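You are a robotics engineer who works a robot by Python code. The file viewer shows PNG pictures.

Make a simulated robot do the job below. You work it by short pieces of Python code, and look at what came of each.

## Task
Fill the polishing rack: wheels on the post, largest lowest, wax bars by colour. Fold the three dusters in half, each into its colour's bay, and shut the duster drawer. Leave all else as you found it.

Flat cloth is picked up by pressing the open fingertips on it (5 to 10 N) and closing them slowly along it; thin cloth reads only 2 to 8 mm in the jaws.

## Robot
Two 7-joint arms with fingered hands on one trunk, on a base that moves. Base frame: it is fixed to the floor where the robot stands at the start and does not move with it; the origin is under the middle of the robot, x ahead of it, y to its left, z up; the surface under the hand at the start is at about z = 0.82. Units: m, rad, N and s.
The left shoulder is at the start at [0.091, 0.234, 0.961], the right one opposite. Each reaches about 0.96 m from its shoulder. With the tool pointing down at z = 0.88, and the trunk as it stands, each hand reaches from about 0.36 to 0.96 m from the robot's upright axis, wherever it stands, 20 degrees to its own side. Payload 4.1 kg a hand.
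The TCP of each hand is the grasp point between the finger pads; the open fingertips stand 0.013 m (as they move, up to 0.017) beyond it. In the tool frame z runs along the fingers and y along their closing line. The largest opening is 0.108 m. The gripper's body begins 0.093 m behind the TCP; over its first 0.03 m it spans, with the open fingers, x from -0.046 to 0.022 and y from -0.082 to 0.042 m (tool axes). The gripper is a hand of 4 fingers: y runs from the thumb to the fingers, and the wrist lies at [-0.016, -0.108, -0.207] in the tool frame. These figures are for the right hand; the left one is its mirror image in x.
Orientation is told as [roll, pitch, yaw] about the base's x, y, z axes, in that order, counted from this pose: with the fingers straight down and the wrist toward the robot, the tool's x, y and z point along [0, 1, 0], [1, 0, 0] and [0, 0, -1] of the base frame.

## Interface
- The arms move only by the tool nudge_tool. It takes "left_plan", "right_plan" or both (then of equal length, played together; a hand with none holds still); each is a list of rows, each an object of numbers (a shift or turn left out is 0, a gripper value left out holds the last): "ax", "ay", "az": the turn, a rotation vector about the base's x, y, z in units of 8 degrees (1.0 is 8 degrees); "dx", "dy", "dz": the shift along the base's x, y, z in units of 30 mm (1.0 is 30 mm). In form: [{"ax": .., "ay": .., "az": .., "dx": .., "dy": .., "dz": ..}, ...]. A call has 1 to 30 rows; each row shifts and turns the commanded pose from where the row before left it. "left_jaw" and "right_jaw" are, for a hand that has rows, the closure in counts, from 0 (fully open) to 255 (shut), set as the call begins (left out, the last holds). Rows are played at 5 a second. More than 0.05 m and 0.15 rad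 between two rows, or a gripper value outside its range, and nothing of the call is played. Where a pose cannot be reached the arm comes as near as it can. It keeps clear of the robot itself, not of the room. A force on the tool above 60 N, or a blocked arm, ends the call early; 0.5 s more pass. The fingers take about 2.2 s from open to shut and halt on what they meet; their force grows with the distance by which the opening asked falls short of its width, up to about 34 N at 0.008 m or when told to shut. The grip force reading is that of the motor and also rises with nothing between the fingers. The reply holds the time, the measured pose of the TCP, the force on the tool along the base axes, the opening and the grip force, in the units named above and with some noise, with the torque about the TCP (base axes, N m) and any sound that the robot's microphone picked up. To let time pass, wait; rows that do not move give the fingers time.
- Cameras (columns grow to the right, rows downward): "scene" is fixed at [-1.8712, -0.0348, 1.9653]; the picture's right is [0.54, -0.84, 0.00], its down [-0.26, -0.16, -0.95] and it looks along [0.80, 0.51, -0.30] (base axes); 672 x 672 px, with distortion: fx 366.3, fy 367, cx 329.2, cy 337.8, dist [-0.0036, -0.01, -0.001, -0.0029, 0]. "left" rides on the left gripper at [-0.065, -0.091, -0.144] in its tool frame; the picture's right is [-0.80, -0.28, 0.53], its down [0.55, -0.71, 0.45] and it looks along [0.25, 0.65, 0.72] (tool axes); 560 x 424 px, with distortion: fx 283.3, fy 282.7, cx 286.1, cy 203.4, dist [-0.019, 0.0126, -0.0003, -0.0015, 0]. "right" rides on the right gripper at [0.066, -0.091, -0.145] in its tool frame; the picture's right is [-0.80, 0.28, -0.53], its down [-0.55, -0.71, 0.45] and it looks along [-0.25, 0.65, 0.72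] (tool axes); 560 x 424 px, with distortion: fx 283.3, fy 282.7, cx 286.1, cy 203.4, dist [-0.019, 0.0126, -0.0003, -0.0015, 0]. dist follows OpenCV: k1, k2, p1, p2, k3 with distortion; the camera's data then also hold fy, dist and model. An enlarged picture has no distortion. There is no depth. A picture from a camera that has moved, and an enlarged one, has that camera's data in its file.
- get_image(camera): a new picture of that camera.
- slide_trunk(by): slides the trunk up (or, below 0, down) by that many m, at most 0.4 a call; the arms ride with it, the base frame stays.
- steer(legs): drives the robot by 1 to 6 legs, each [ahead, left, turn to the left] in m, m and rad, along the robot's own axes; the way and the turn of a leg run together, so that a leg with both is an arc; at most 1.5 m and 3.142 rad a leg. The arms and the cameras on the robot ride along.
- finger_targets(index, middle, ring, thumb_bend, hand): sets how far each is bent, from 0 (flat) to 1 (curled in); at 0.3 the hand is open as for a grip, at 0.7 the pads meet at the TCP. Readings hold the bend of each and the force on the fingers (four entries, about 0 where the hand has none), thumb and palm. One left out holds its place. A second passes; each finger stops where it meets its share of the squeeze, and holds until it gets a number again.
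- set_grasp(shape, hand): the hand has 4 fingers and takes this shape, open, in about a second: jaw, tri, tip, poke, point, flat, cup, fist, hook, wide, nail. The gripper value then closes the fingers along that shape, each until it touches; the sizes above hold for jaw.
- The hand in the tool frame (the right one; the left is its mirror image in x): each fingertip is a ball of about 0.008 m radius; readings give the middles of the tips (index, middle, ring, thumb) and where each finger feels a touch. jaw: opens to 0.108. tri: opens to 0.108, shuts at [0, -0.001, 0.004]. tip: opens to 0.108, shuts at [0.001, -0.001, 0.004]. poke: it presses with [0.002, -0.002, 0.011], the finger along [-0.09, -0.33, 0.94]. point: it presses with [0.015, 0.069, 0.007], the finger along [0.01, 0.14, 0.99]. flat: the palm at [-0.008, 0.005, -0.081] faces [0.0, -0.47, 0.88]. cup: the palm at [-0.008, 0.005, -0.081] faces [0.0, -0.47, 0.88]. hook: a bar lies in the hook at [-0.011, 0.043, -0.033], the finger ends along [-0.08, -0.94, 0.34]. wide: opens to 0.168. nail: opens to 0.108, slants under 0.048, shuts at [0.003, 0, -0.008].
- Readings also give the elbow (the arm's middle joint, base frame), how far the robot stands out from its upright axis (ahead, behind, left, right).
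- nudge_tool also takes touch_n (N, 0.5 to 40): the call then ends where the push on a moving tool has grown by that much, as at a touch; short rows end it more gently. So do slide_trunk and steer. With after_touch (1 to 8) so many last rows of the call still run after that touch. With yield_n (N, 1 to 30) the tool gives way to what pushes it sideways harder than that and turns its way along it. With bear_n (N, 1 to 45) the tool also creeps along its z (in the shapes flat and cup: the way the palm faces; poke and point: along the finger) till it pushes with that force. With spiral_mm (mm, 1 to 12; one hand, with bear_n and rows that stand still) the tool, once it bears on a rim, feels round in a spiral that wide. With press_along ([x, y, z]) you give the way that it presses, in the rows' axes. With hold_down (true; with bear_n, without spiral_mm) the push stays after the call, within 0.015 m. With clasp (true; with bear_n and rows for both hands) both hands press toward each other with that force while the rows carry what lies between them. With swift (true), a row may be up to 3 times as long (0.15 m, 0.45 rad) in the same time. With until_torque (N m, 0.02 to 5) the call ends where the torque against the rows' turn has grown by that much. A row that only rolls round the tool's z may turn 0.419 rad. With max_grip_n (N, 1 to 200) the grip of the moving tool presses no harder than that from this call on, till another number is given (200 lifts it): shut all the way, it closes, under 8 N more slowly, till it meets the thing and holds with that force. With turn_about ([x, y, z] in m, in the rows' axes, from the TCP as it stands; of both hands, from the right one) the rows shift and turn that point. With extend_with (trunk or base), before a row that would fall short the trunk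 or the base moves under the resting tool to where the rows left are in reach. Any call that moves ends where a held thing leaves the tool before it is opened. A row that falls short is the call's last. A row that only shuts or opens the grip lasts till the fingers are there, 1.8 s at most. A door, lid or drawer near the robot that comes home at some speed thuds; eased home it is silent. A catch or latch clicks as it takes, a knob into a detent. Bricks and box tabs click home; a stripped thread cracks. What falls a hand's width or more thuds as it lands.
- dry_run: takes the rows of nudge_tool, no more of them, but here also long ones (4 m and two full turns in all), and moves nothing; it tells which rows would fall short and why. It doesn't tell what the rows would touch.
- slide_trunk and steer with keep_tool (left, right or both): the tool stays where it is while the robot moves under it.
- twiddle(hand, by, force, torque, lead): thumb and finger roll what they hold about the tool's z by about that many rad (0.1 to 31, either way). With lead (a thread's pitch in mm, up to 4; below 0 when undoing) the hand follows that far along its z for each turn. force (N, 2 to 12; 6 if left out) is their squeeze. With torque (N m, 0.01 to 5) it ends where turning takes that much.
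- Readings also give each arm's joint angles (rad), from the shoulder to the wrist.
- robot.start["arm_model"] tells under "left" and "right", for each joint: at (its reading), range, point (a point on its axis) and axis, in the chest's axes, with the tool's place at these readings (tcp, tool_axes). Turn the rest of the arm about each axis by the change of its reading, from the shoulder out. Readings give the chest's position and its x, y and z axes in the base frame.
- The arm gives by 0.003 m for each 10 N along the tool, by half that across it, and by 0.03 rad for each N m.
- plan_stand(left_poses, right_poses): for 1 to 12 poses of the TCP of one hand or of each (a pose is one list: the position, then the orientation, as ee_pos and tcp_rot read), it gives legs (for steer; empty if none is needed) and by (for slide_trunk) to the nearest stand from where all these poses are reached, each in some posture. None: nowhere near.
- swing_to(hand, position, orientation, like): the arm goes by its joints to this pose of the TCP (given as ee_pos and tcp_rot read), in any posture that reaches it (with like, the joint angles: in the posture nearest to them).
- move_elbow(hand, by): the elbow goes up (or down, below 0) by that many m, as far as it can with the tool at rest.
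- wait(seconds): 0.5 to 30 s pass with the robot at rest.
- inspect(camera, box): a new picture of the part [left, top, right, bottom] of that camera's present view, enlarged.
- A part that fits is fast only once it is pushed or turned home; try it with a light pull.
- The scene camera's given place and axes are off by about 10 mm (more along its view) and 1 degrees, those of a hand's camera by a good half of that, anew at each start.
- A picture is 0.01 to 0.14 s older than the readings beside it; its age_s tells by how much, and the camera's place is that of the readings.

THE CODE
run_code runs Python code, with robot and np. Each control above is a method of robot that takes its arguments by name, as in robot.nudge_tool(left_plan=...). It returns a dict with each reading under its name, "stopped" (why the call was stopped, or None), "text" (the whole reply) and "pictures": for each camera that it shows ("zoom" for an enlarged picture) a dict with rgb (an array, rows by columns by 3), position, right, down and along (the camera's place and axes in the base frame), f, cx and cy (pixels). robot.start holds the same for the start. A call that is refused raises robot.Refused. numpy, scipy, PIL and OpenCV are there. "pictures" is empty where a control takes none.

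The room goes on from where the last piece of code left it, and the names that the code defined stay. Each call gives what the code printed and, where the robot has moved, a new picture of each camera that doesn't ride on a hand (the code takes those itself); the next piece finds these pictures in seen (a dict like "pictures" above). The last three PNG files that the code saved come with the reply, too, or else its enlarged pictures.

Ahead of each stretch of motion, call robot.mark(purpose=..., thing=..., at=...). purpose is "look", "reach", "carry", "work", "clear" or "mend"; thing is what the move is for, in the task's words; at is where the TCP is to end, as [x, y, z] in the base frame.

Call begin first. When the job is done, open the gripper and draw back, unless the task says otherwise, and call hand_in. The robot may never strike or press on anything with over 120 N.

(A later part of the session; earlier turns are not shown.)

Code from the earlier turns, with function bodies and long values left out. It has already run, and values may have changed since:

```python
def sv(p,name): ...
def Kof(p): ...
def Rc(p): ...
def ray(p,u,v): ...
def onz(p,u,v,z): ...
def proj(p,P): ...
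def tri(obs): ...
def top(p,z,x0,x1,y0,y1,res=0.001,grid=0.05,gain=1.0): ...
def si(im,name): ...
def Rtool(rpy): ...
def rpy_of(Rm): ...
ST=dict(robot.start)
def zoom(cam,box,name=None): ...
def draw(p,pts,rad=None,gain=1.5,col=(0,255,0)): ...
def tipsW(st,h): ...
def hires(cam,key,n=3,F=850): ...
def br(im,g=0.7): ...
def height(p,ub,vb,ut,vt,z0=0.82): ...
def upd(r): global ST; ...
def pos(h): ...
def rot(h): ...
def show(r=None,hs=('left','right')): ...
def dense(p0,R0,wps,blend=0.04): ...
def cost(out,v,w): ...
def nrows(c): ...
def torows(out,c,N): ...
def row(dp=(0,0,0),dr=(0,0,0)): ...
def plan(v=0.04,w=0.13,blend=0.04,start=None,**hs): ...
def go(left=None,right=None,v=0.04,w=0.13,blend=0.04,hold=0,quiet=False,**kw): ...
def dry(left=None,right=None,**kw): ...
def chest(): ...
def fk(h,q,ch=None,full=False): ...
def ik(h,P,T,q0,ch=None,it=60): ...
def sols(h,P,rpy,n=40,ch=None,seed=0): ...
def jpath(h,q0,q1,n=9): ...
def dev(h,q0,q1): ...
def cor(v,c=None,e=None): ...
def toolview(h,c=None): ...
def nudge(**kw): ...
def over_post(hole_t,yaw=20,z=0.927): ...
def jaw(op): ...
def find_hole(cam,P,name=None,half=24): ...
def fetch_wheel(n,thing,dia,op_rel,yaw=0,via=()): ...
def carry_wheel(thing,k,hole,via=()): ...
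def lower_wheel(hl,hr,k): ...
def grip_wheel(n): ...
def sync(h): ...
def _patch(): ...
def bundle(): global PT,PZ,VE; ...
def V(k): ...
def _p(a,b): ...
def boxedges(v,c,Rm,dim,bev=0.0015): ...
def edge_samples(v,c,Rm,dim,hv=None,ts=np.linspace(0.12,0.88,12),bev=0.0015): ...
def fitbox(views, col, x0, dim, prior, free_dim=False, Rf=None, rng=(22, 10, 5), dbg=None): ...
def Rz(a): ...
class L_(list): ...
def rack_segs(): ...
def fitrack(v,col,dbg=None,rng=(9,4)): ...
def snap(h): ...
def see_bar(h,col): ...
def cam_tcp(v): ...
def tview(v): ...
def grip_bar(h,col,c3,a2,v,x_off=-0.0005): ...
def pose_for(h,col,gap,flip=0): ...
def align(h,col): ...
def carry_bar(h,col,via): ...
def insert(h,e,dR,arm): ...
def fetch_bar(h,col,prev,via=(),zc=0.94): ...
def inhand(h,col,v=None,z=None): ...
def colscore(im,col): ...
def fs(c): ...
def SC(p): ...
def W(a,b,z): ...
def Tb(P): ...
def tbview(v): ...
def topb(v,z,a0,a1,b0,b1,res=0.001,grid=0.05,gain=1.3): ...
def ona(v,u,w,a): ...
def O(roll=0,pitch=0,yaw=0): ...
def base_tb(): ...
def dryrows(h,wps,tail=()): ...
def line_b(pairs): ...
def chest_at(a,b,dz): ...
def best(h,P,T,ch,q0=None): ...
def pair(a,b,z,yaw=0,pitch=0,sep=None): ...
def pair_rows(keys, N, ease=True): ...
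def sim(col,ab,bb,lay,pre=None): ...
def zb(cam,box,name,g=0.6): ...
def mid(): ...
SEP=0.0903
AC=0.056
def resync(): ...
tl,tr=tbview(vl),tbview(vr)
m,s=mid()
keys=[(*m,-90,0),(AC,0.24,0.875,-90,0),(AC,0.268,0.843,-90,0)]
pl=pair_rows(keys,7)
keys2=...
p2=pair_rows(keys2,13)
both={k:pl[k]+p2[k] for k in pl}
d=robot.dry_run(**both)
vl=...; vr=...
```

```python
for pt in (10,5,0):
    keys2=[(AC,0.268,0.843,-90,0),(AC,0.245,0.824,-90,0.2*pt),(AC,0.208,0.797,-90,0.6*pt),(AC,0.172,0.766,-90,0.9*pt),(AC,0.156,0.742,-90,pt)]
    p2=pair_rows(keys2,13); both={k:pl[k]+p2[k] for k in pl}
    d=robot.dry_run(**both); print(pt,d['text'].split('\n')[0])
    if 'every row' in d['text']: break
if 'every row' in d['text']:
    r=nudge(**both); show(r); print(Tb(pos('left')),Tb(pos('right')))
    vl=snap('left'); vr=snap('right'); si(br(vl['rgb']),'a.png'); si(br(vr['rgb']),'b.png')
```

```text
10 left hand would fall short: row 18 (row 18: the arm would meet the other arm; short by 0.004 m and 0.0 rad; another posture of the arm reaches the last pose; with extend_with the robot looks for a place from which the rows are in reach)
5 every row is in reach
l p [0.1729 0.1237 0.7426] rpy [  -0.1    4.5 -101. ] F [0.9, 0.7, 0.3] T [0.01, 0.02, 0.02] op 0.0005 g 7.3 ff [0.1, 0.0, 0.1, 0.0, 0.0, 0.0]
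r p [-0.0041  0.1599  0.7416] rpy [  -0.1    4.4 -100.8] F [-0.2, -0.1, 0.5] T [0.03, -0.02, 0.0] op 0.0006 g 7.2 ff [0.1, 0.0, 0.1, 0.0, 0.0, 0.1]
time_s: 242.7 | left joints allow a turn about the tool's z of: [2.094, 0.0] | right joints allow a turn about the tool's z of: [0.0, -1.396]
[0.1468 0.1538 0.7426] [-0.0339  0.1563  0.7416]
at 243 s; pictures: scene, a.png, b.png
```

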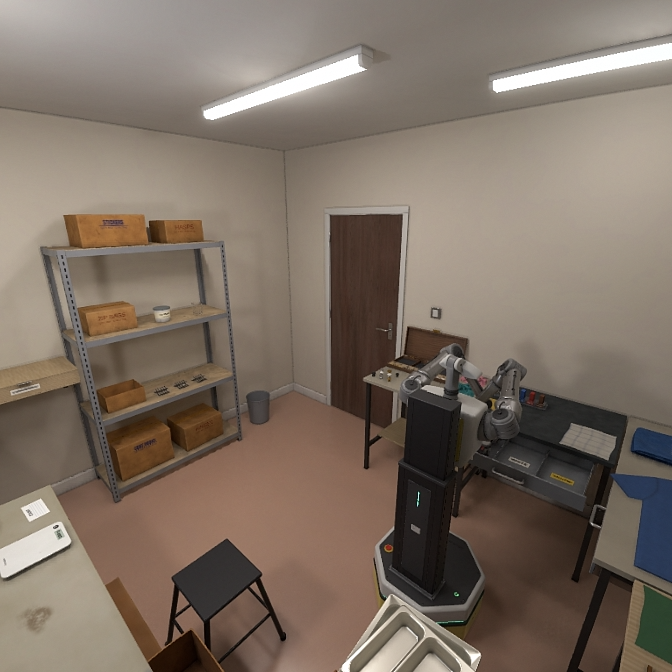

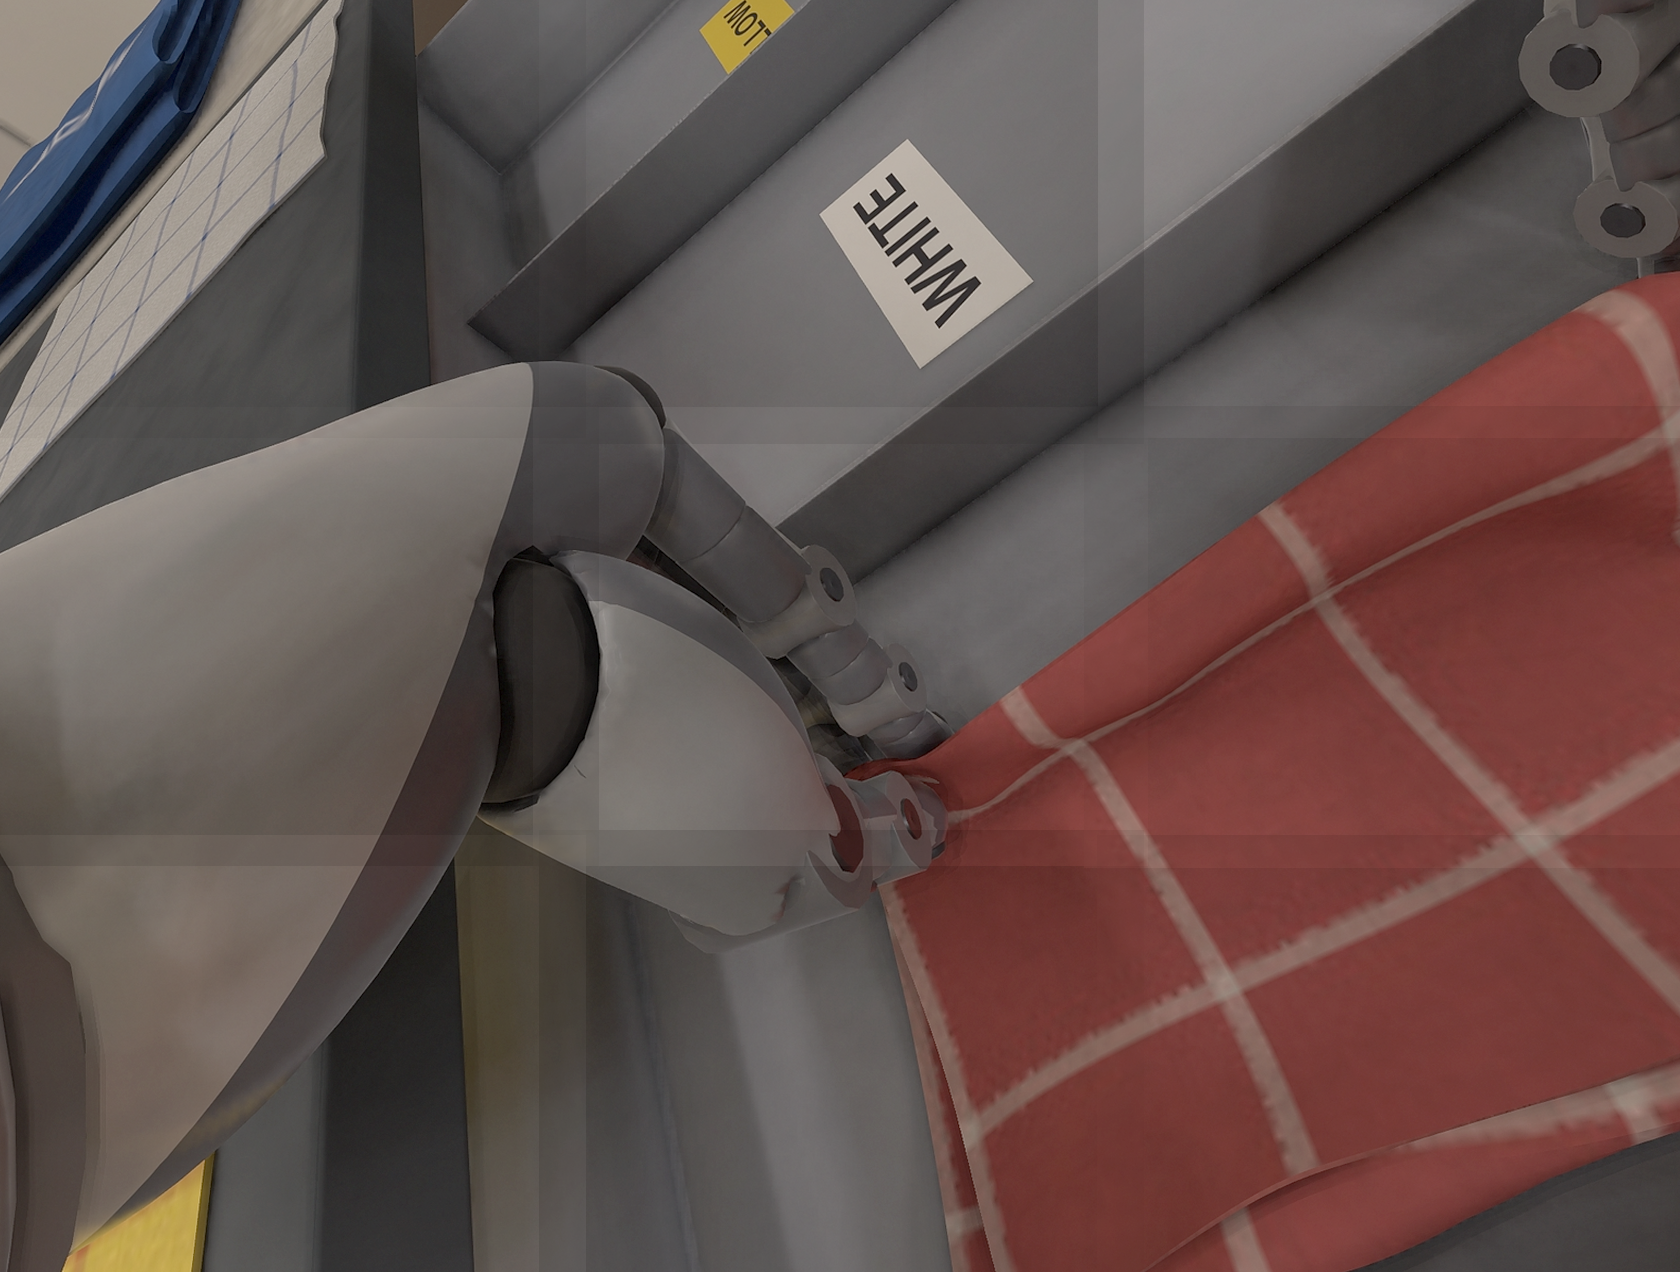

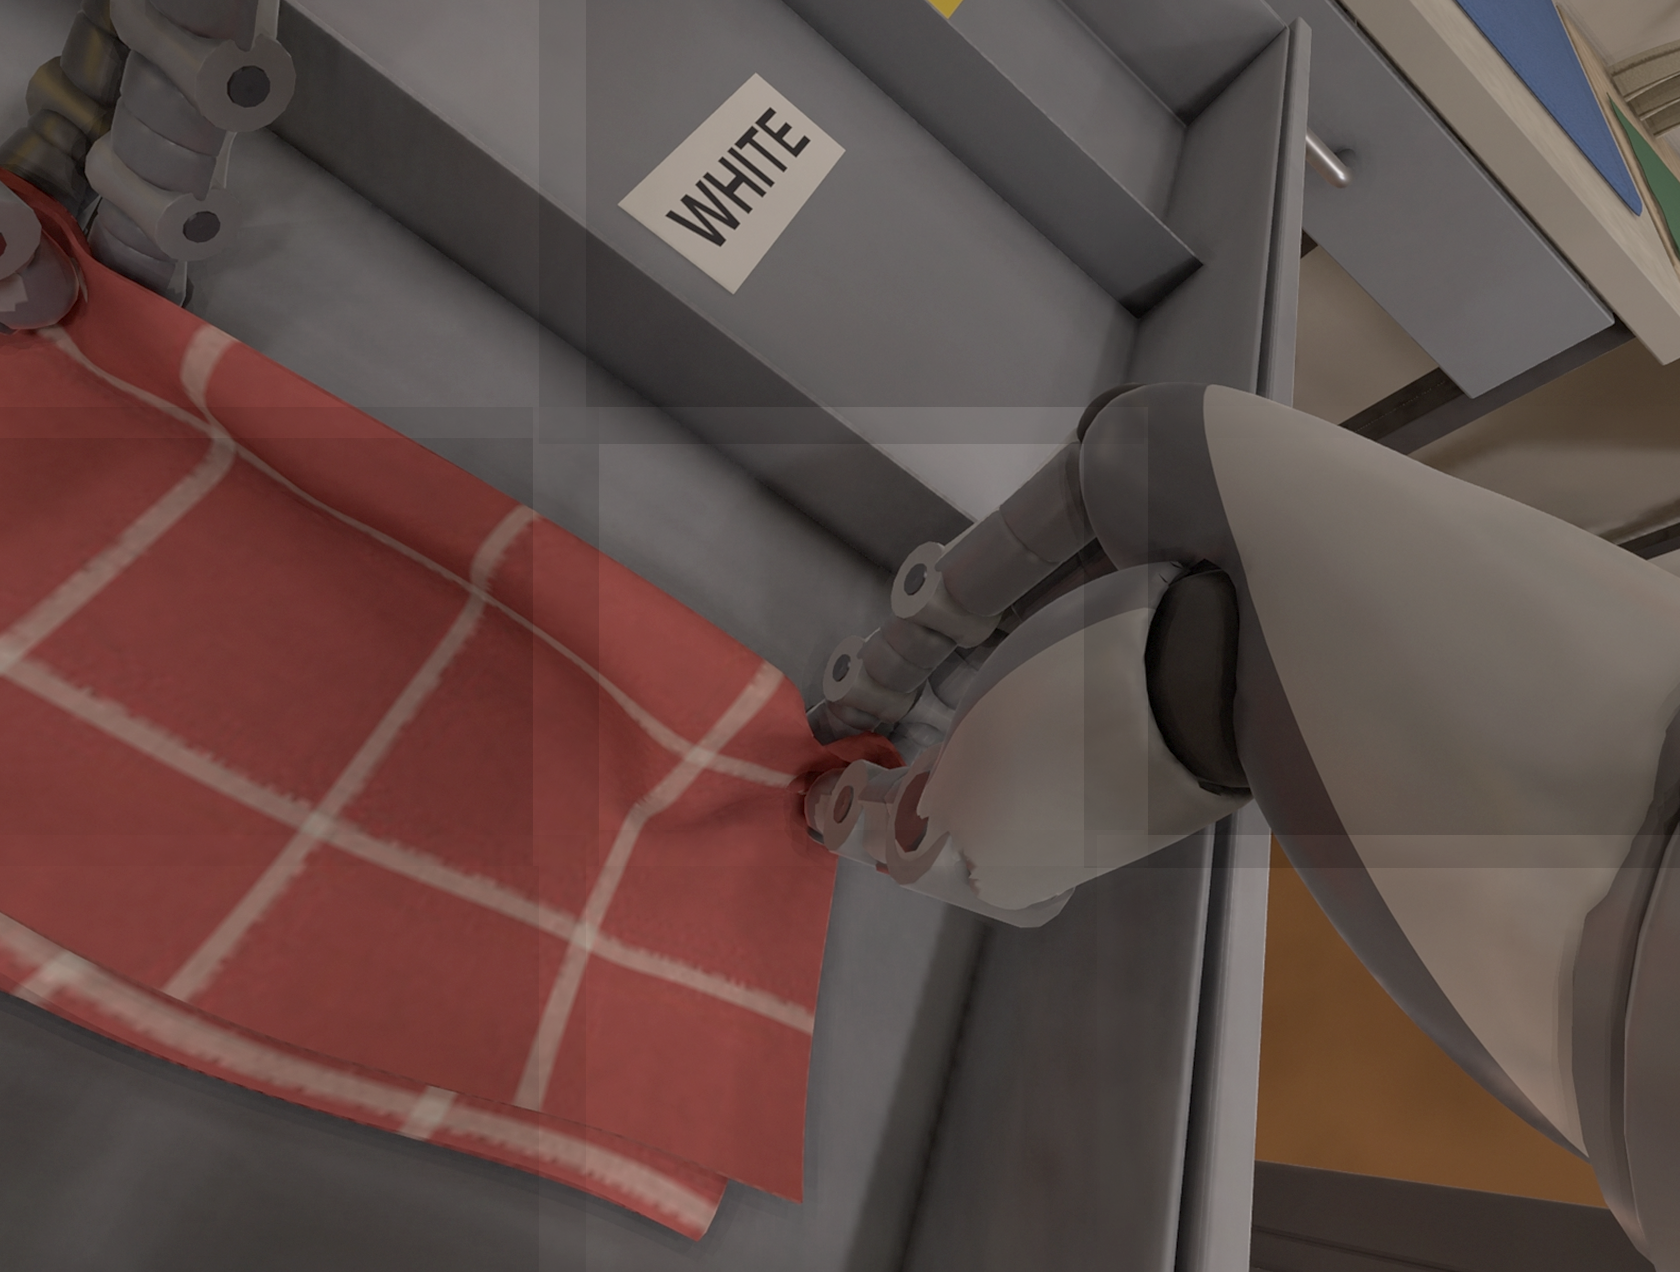

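```python
A=topb(vl,0.725,-0.1,0.22,0.07,0.31,res=0.0005,grid=0.02,gain=1.5); B=topb(vr,0.725,-0.1,0.22,0.07,0.31,res=0.0005,grid=0.02,gain=1.5); si(np.hstack([A,B]),'a.png')
zb('right',[130,340,290,424],'b.png')
```

```text
at 243 s; pictures: a.png, b.png
```

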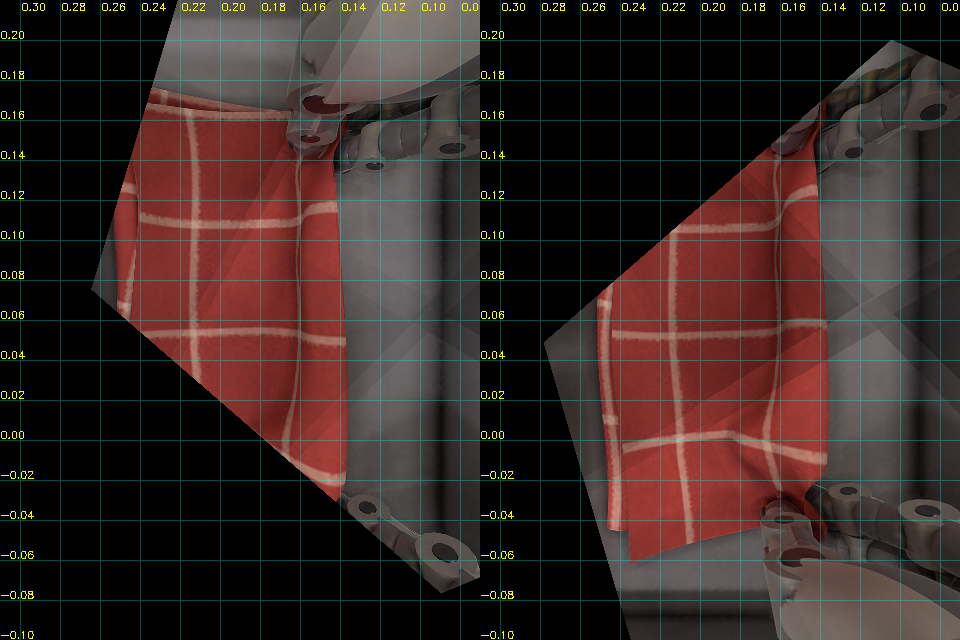

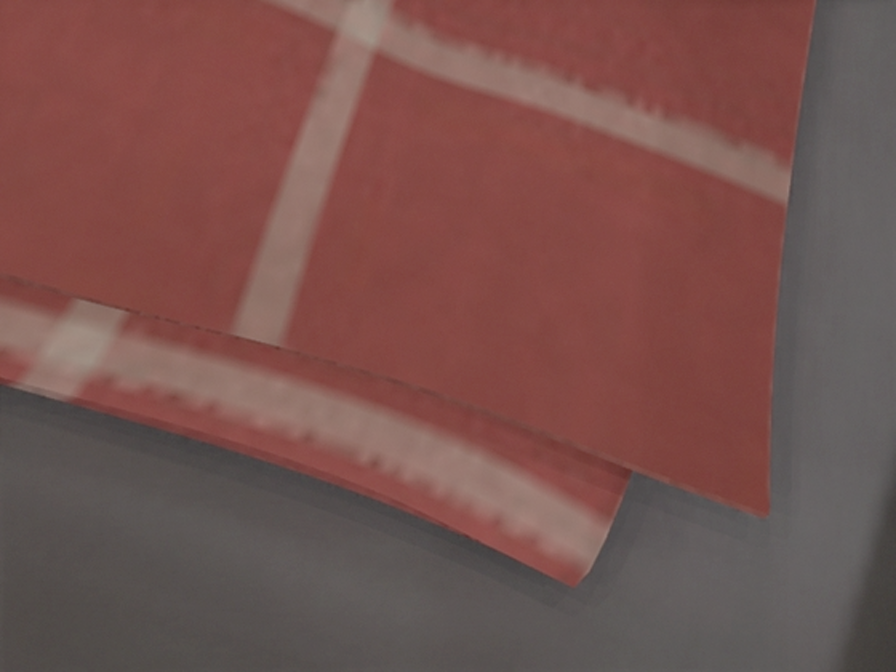

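```python
for h in ['left','right']:
    print(h, Tb(pos(h)).round(4))
print(base_tb())
vl=snap('left'); vr=snap('right')
si(br(vl['rgb']),'a.png'); si(br(vr['rgb']),'b.png')
```

```text
left [0.1468 0.1538 0.7426]
right [-0.0339  0.1563  0.7416]
(array([-0.3984,  0.227 ]), -0.2507896665118068)
at 243 s; pictures: a.png, b.png
```

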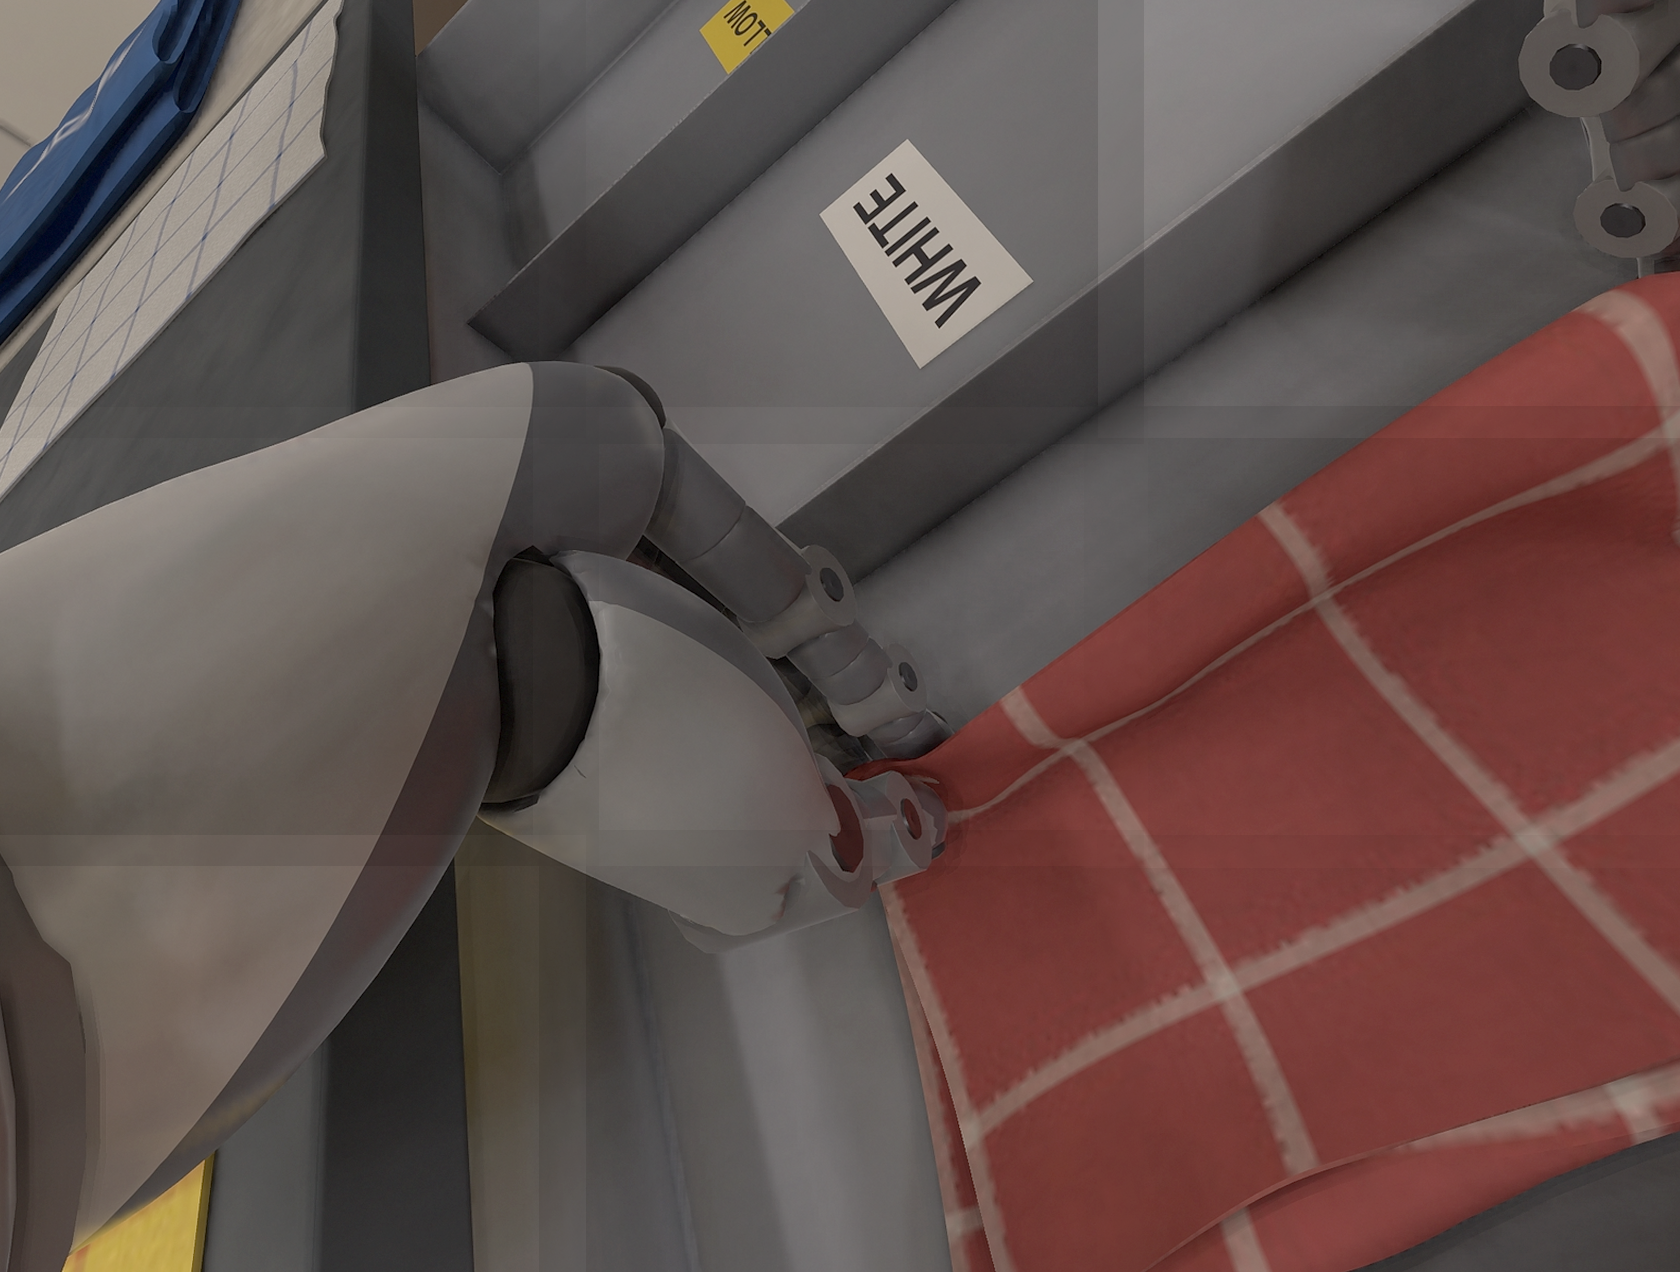

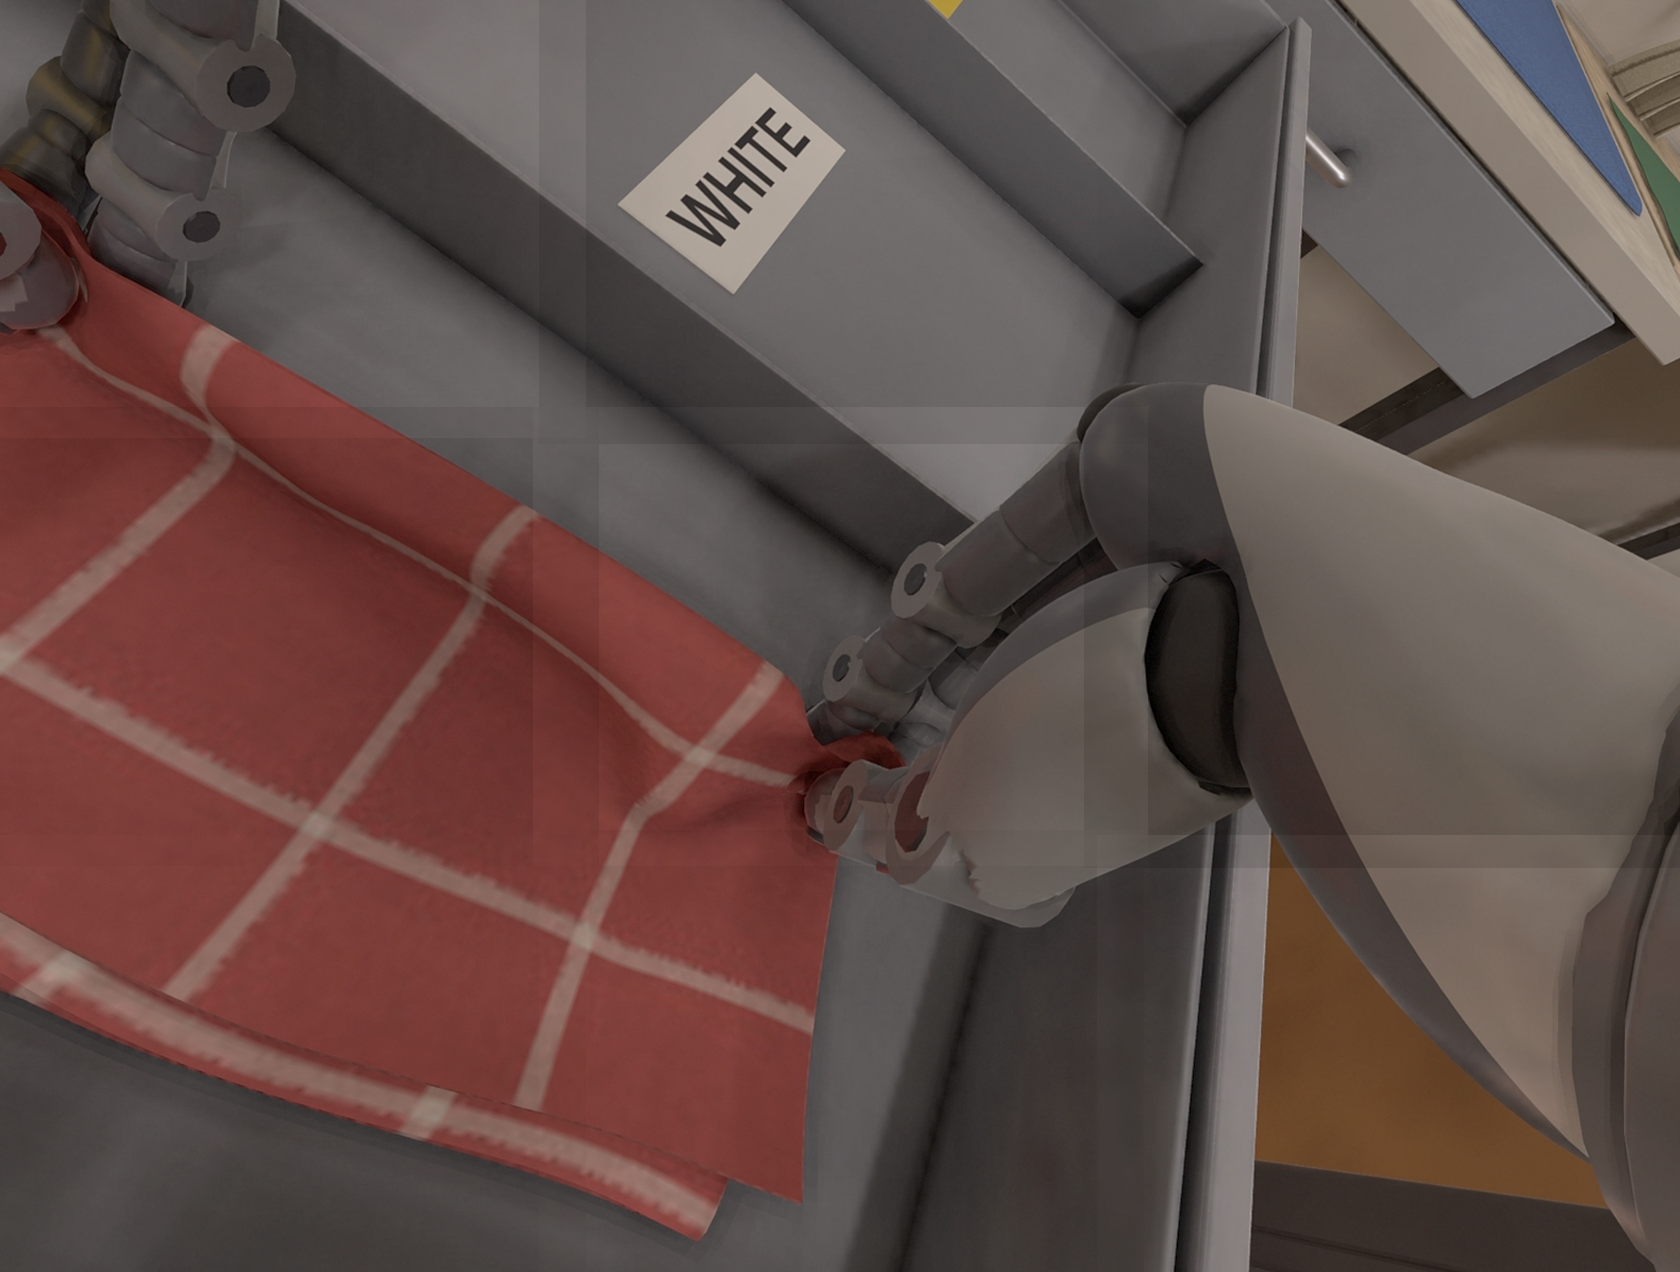

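```python
import os
print(os.getcwd(), os.listdir('.'))
print(mid(), AC, SEP)
out=pair_rows([(AC,0.195,0.795,-90,3),(AC,0.24,0.85,-90,0),(AC,0.25,0.888,-90,0)],14)
print(type(out), len(out)); 
print(out if isinstance(out,dict) and False else (list(out.keys()) if isinstance(out,dict) else [type(o) for o in out]))
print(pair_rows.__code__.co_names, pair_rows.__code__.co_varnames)
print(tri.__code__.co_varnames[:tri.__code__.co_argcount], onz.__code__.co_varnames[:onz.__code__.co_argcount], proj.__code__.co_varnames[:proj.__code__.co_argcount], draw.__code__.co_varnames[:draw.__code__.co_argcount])
```

```text
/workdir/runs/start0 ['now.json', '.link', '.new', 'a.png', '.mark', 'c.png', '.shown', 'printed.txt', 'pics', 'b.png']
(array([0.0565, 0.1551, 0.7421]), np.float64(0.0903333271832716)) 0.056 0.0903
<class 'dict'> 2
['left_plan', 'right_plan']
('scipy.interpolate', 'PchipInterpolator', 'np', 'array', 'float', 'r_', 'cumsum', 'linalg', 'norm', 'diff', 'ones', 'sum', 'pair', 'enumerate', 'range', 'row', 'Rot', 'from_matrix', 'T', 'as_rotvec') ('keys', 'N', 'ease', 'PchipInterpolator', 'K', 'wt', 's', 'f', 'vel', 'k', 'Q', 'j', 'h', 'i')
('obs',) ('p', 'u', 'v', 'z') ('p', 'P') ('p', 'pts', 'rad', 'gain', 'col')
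at 243 s; pictures: none, as the robot has not moved
```

```python
def rsum(rows):
    return np.array([[r.get(k,0) for k in ('dx','dy','dz')] for r in rows]).sum(0)*0.03, np.array([[r.get(k,0) for k in ('ax','ay','az')] for r in rows]).sum(0)*8
print(rsum(out['left_plan']))
m=mid()[0]
out=pair_rows([(AC,m[1],m[2],-90,5),(AC,0.195,0.795,-90,3),(AC,0.24,0.85,-90,1),(AC,0.25,0.888,-90,0)],14)
print(rsum(out['left_plan']),rsum(out['right_plan']))
r=robot.dry_run(**out); print(r['text'])
from scipy.spatial.transform import Rotation as Rot
for h in ('left','right'):
    print(h, np.degrees(Rot.from_matrix(rot(h)@O(0,0,-90).T).as_rotvec()).round(2))
print(pair(AC,0.155,0.742,-90,5))
```

```text
(array([0.0103, 0.054 , 0.093 ]), array([-2.9474,  0.5596,  0.    ]))
(array([0.0177, 0.0933, 0.1459]), array([-4.9123,  0.9326,  0.    ])) (array([0.0177, 0.0933, 0.1459]), array([-4.9123,  0.9326,  0.    ]))
every row is in reach
left fingertips at the last pose, as now bent (base frame): [[0.18, 0.216, 0.883], [0.198, 0.21, 0.884], [0.218, 0.218, 0.959], [0.191, 0.228, 0.885]]
right fingertips at the last pose, as now bent (base frame): [[0.024, 0.247, 0.884], [0.005, 0.251, 0.885], [-0.011, 0.264, 0.959], [0.017, 0.262, 0.885]]
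left [ 4.45 -0.79 -0.27]
right [ 4.35 -0.76 -0.04]
((array([0.1726, 0.125 , 0.742 ]), array([[ 0.9825, -0.1858,  0.0163],
       [-0.1865, -0.9787,  0.0856],
       [ 0.    , -0.0872, -0.9962]])), (array([-0.0048,  0.1587,  0.742 ]), array([[ 0.9825, -0.1858,  0.0163],
       [-0.1865, -0.9787,  0.0856],
       [ 0.    , -0.0872, -0.9962]])))
at 243 s; pictures: scene
```

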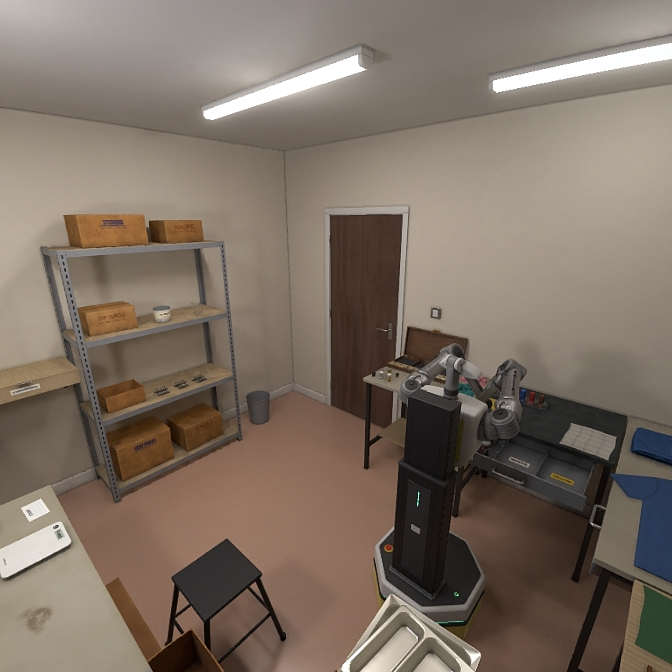

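```python
robot.mark(purpose="mend",thing="red duster",at=[float(x) for x in W(AC+SEP,0.25,0.888)])
r=nudge(**out); show(r)
vl=snap('left'); vr=snap('right')
si(br(vl['rgb']),'a.png'); si(br(vr['rgb']),'b.png')
```

```text
l p [0.1903 0.2187 0.8889] rpy [   0.1   -0.4 -100.8] F [-0.1, -0.2, -0.8] T [-0.01, -0.01, 0.02] op 0.0005 g 7.0 ff [0.0, 0.1, 0.1, 0.1, 0.0, 0.0]
r p [0.0146 0.2529 0.8882] rpy [  -0.1   -0.2 -100.9] F [-0.5, 0.9, 0.9] T [0.01, 0.0, 0.01] op 0.0006 g 6.8 ff [0.0, 0.0, 0.1, 0.0, 0.1, 0.0]
time_s: 246.8 | left joints allow a turn about the tool's z of: [2.793, 0.0] | right joints allow a turn about the tool's z of: [0.0, -4.189]
at 247 s; pictures: scene, a.png, b.png
```

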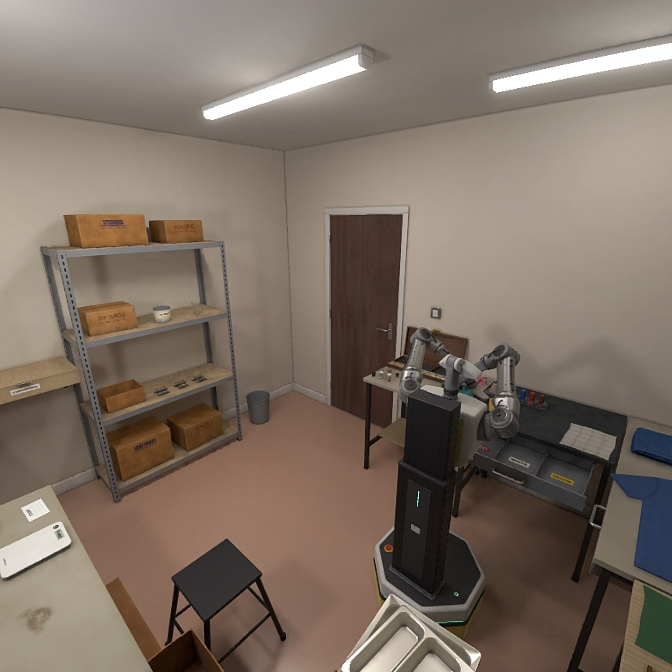

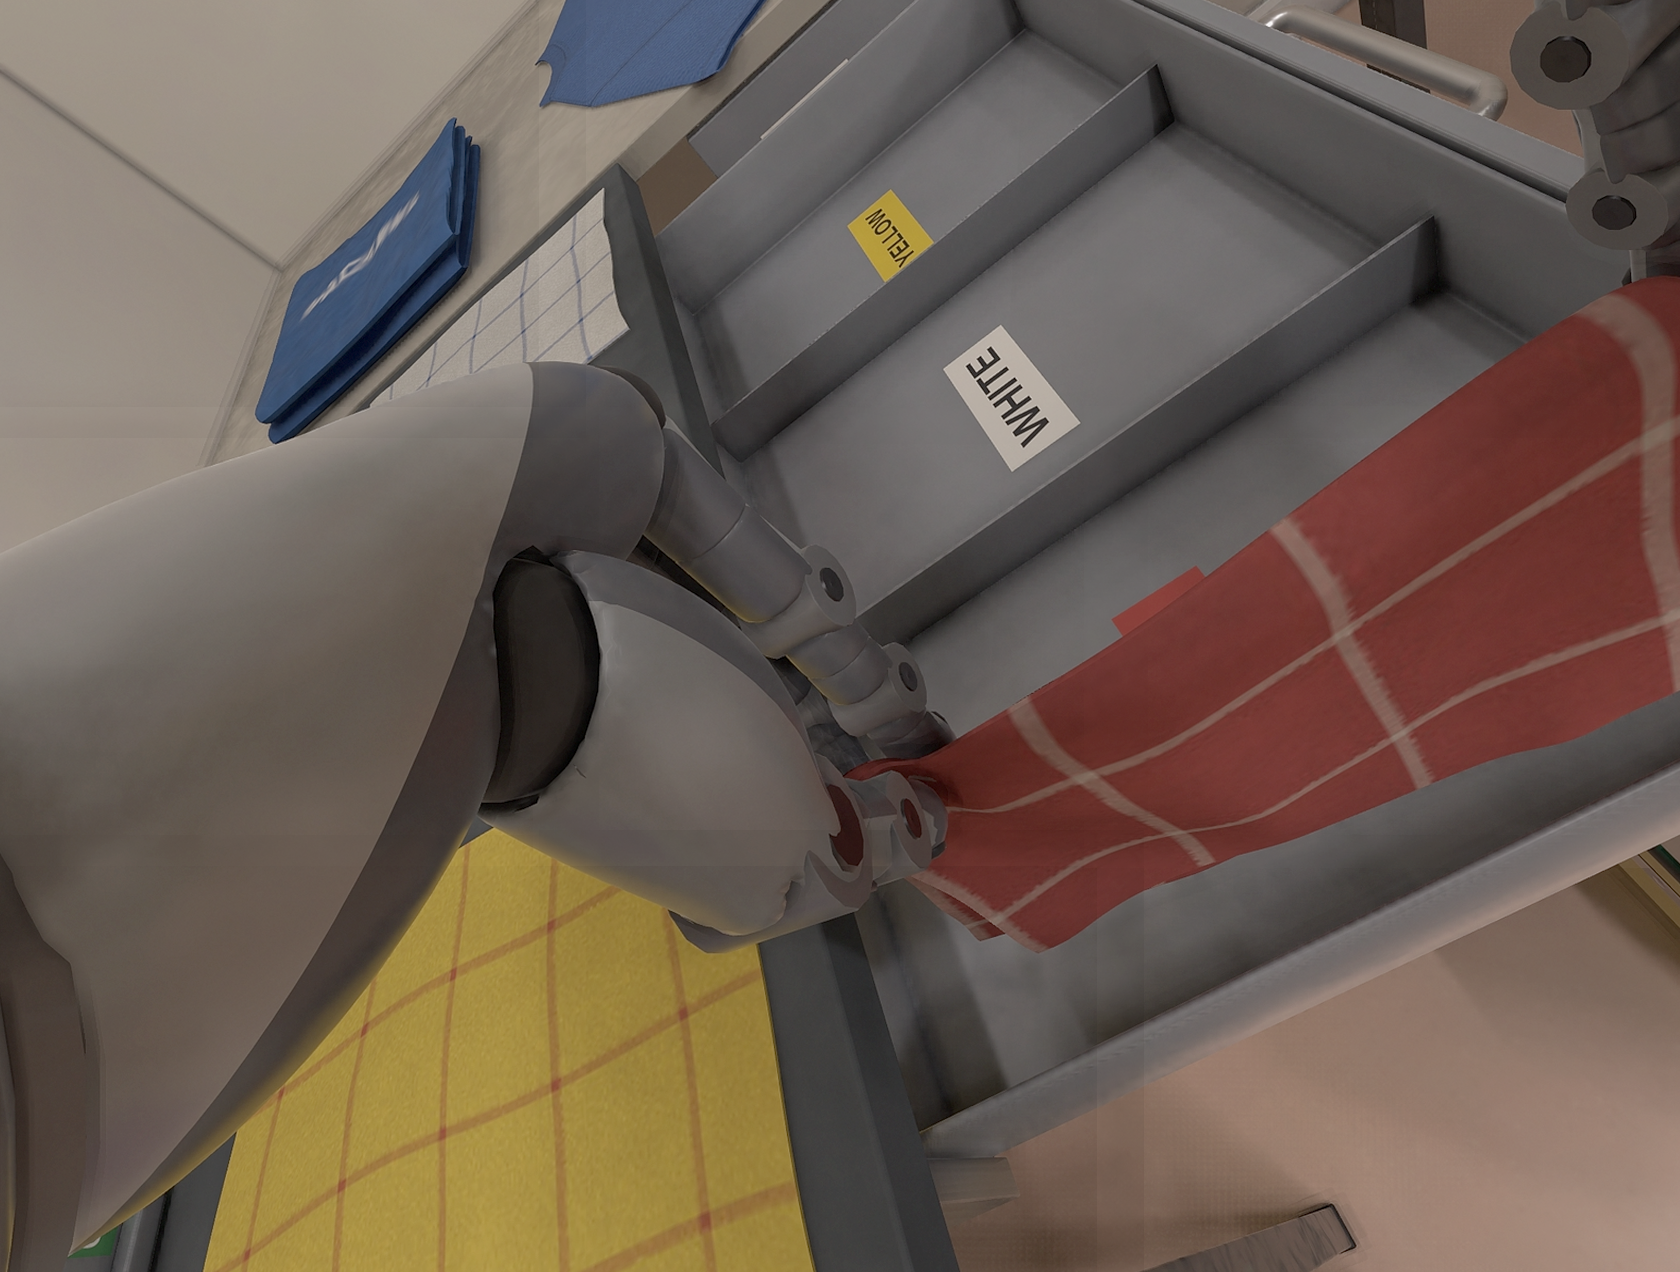

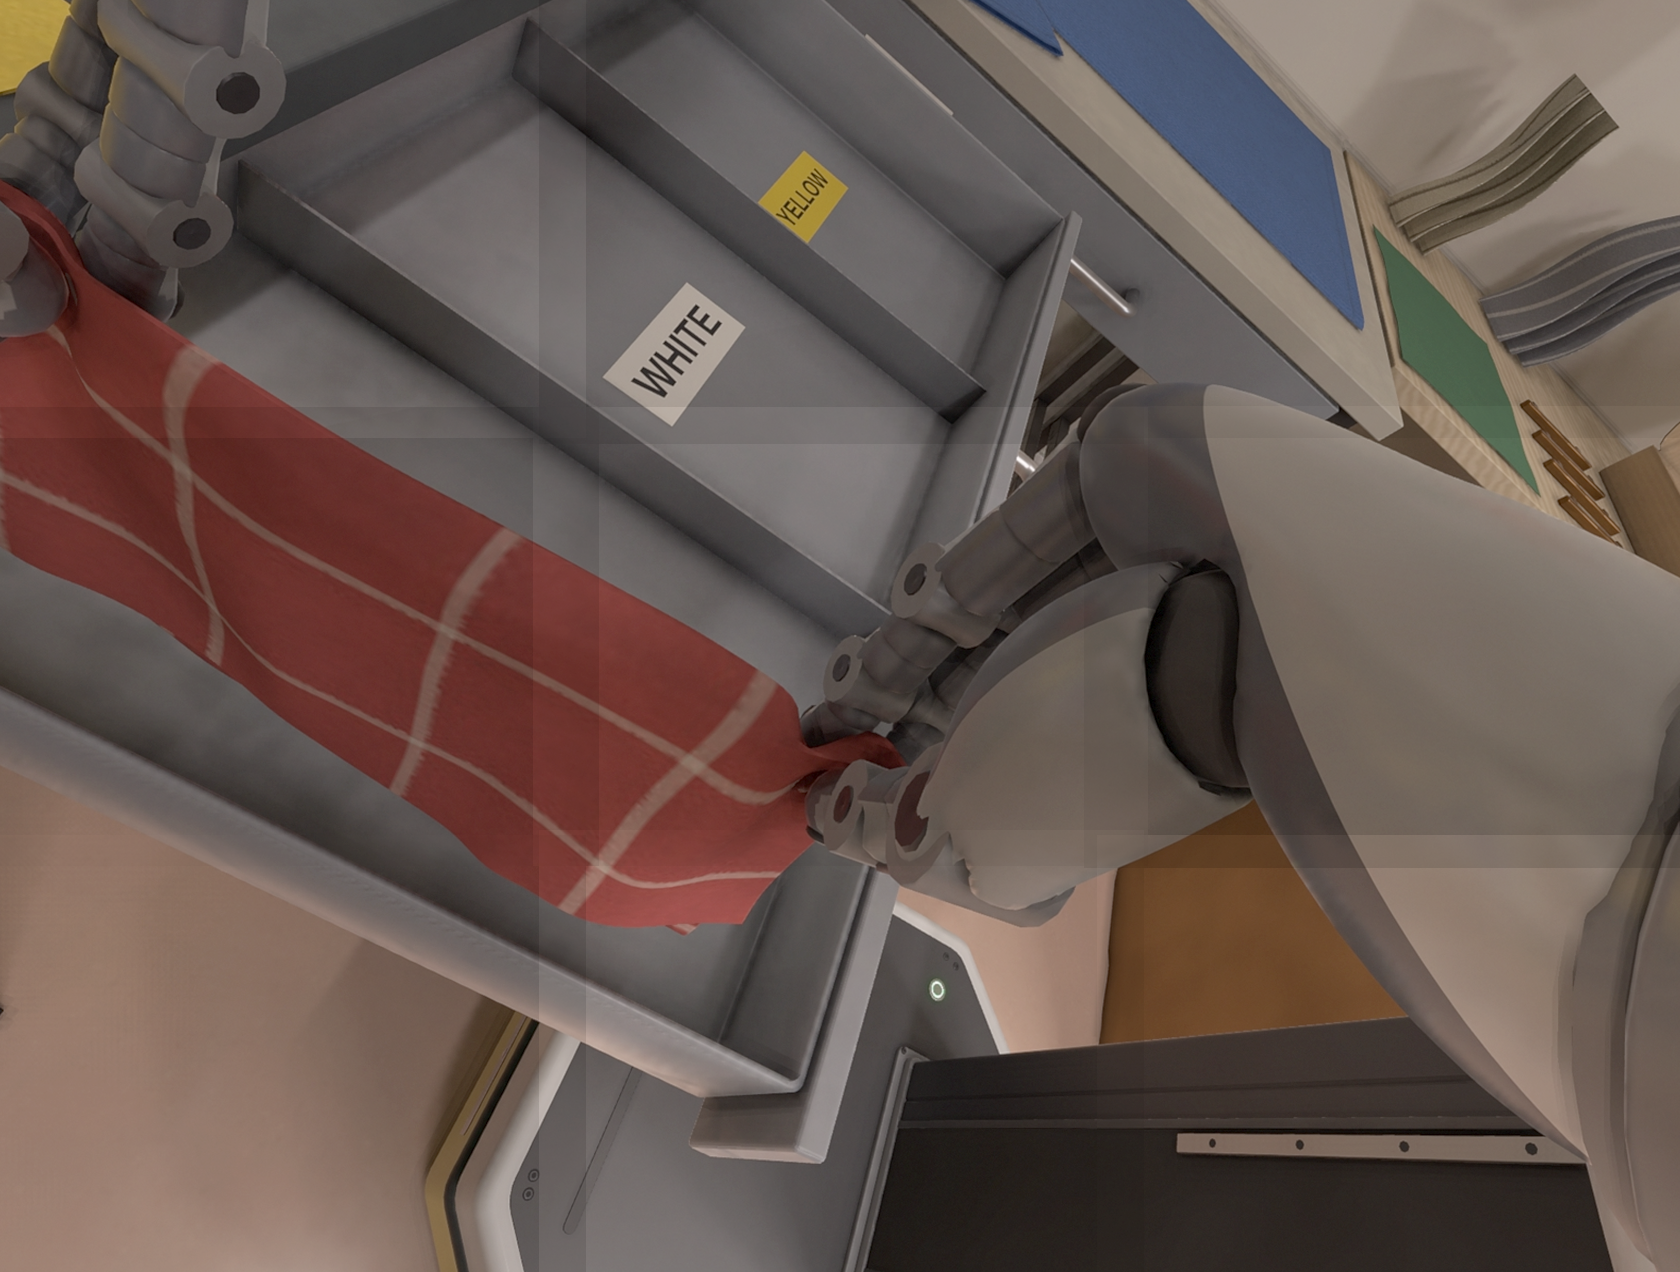

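```python
def T2(pl,pr,L=None,R=None):
    L=L or vl; R=R or vr
    o=tri([(L,)+tuple(pl),(R,)+tuple(pr)])
    return o
for pl,pr in [((1207,862),(215,662)),((1425,785),(398,793)),((1172,835),(213,612)),((1400,735),(418,742)),((1088,780),(182,470)),((1343,637),(445,632)),((1285,523),(510,535))]:
    o=T2(pl,pr)
    P=o[0] if isinstance(o,tuple) else o
    print(Tb(P).round(4), o[1] if isinstance(o,tuple) else '')
for z in (0.73,0.76,0.79):
    print(z, Tb(onz(vr,690,932,z)).round(3), Tb(onz(vl,985,938,z)).round(3))
from PIL import Image
a=Image.fromarray(br(vl['rgb'])).crop((880,780,1280,1000)).resize((1200,660),Image.LANCZOS)
b=Image.fromarray(br(vr['rgb'])).crop((500,780,900,1000)).resize((1200,660),Image.LANCZOS)
im=Image.new('RGB',(1200,1320)); im.paste(a,(0,0)); im.paste(b,(0,660)); im.save('a.png')
zb('scene',[440,400,530,490],'b.png')
```

```text
[0.1062 0.2635 0.7849] [0.0012, 0.0012]
[0.0497 0.2724 0.7881] [0.0008, 0.0008]
[0.108  0.2615 0.8097] [0.0014, 0.0014]
[0.0514 0.2703 0.8223] [0.0008, 0.0008]
[0.1099 0.2663 0.8741] [0.001, 0.001]
[0.0561 0.2697 0.879 ] [0.001, 0.001]
[0.0552 0.2592 0.9043] [0.0013, 0.0013]
0.73 [-0.06  0.25  0.73] [0.196 0.232 0.73 ]
0.76 [-0.05  0.26  0.76] [0.185 0.242 0.76 ]
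0.79 [-0.041  0.27   0.79 ] [0.174 0.253 0.79 ]
at 247 s; pictures: a.png, b.png
```

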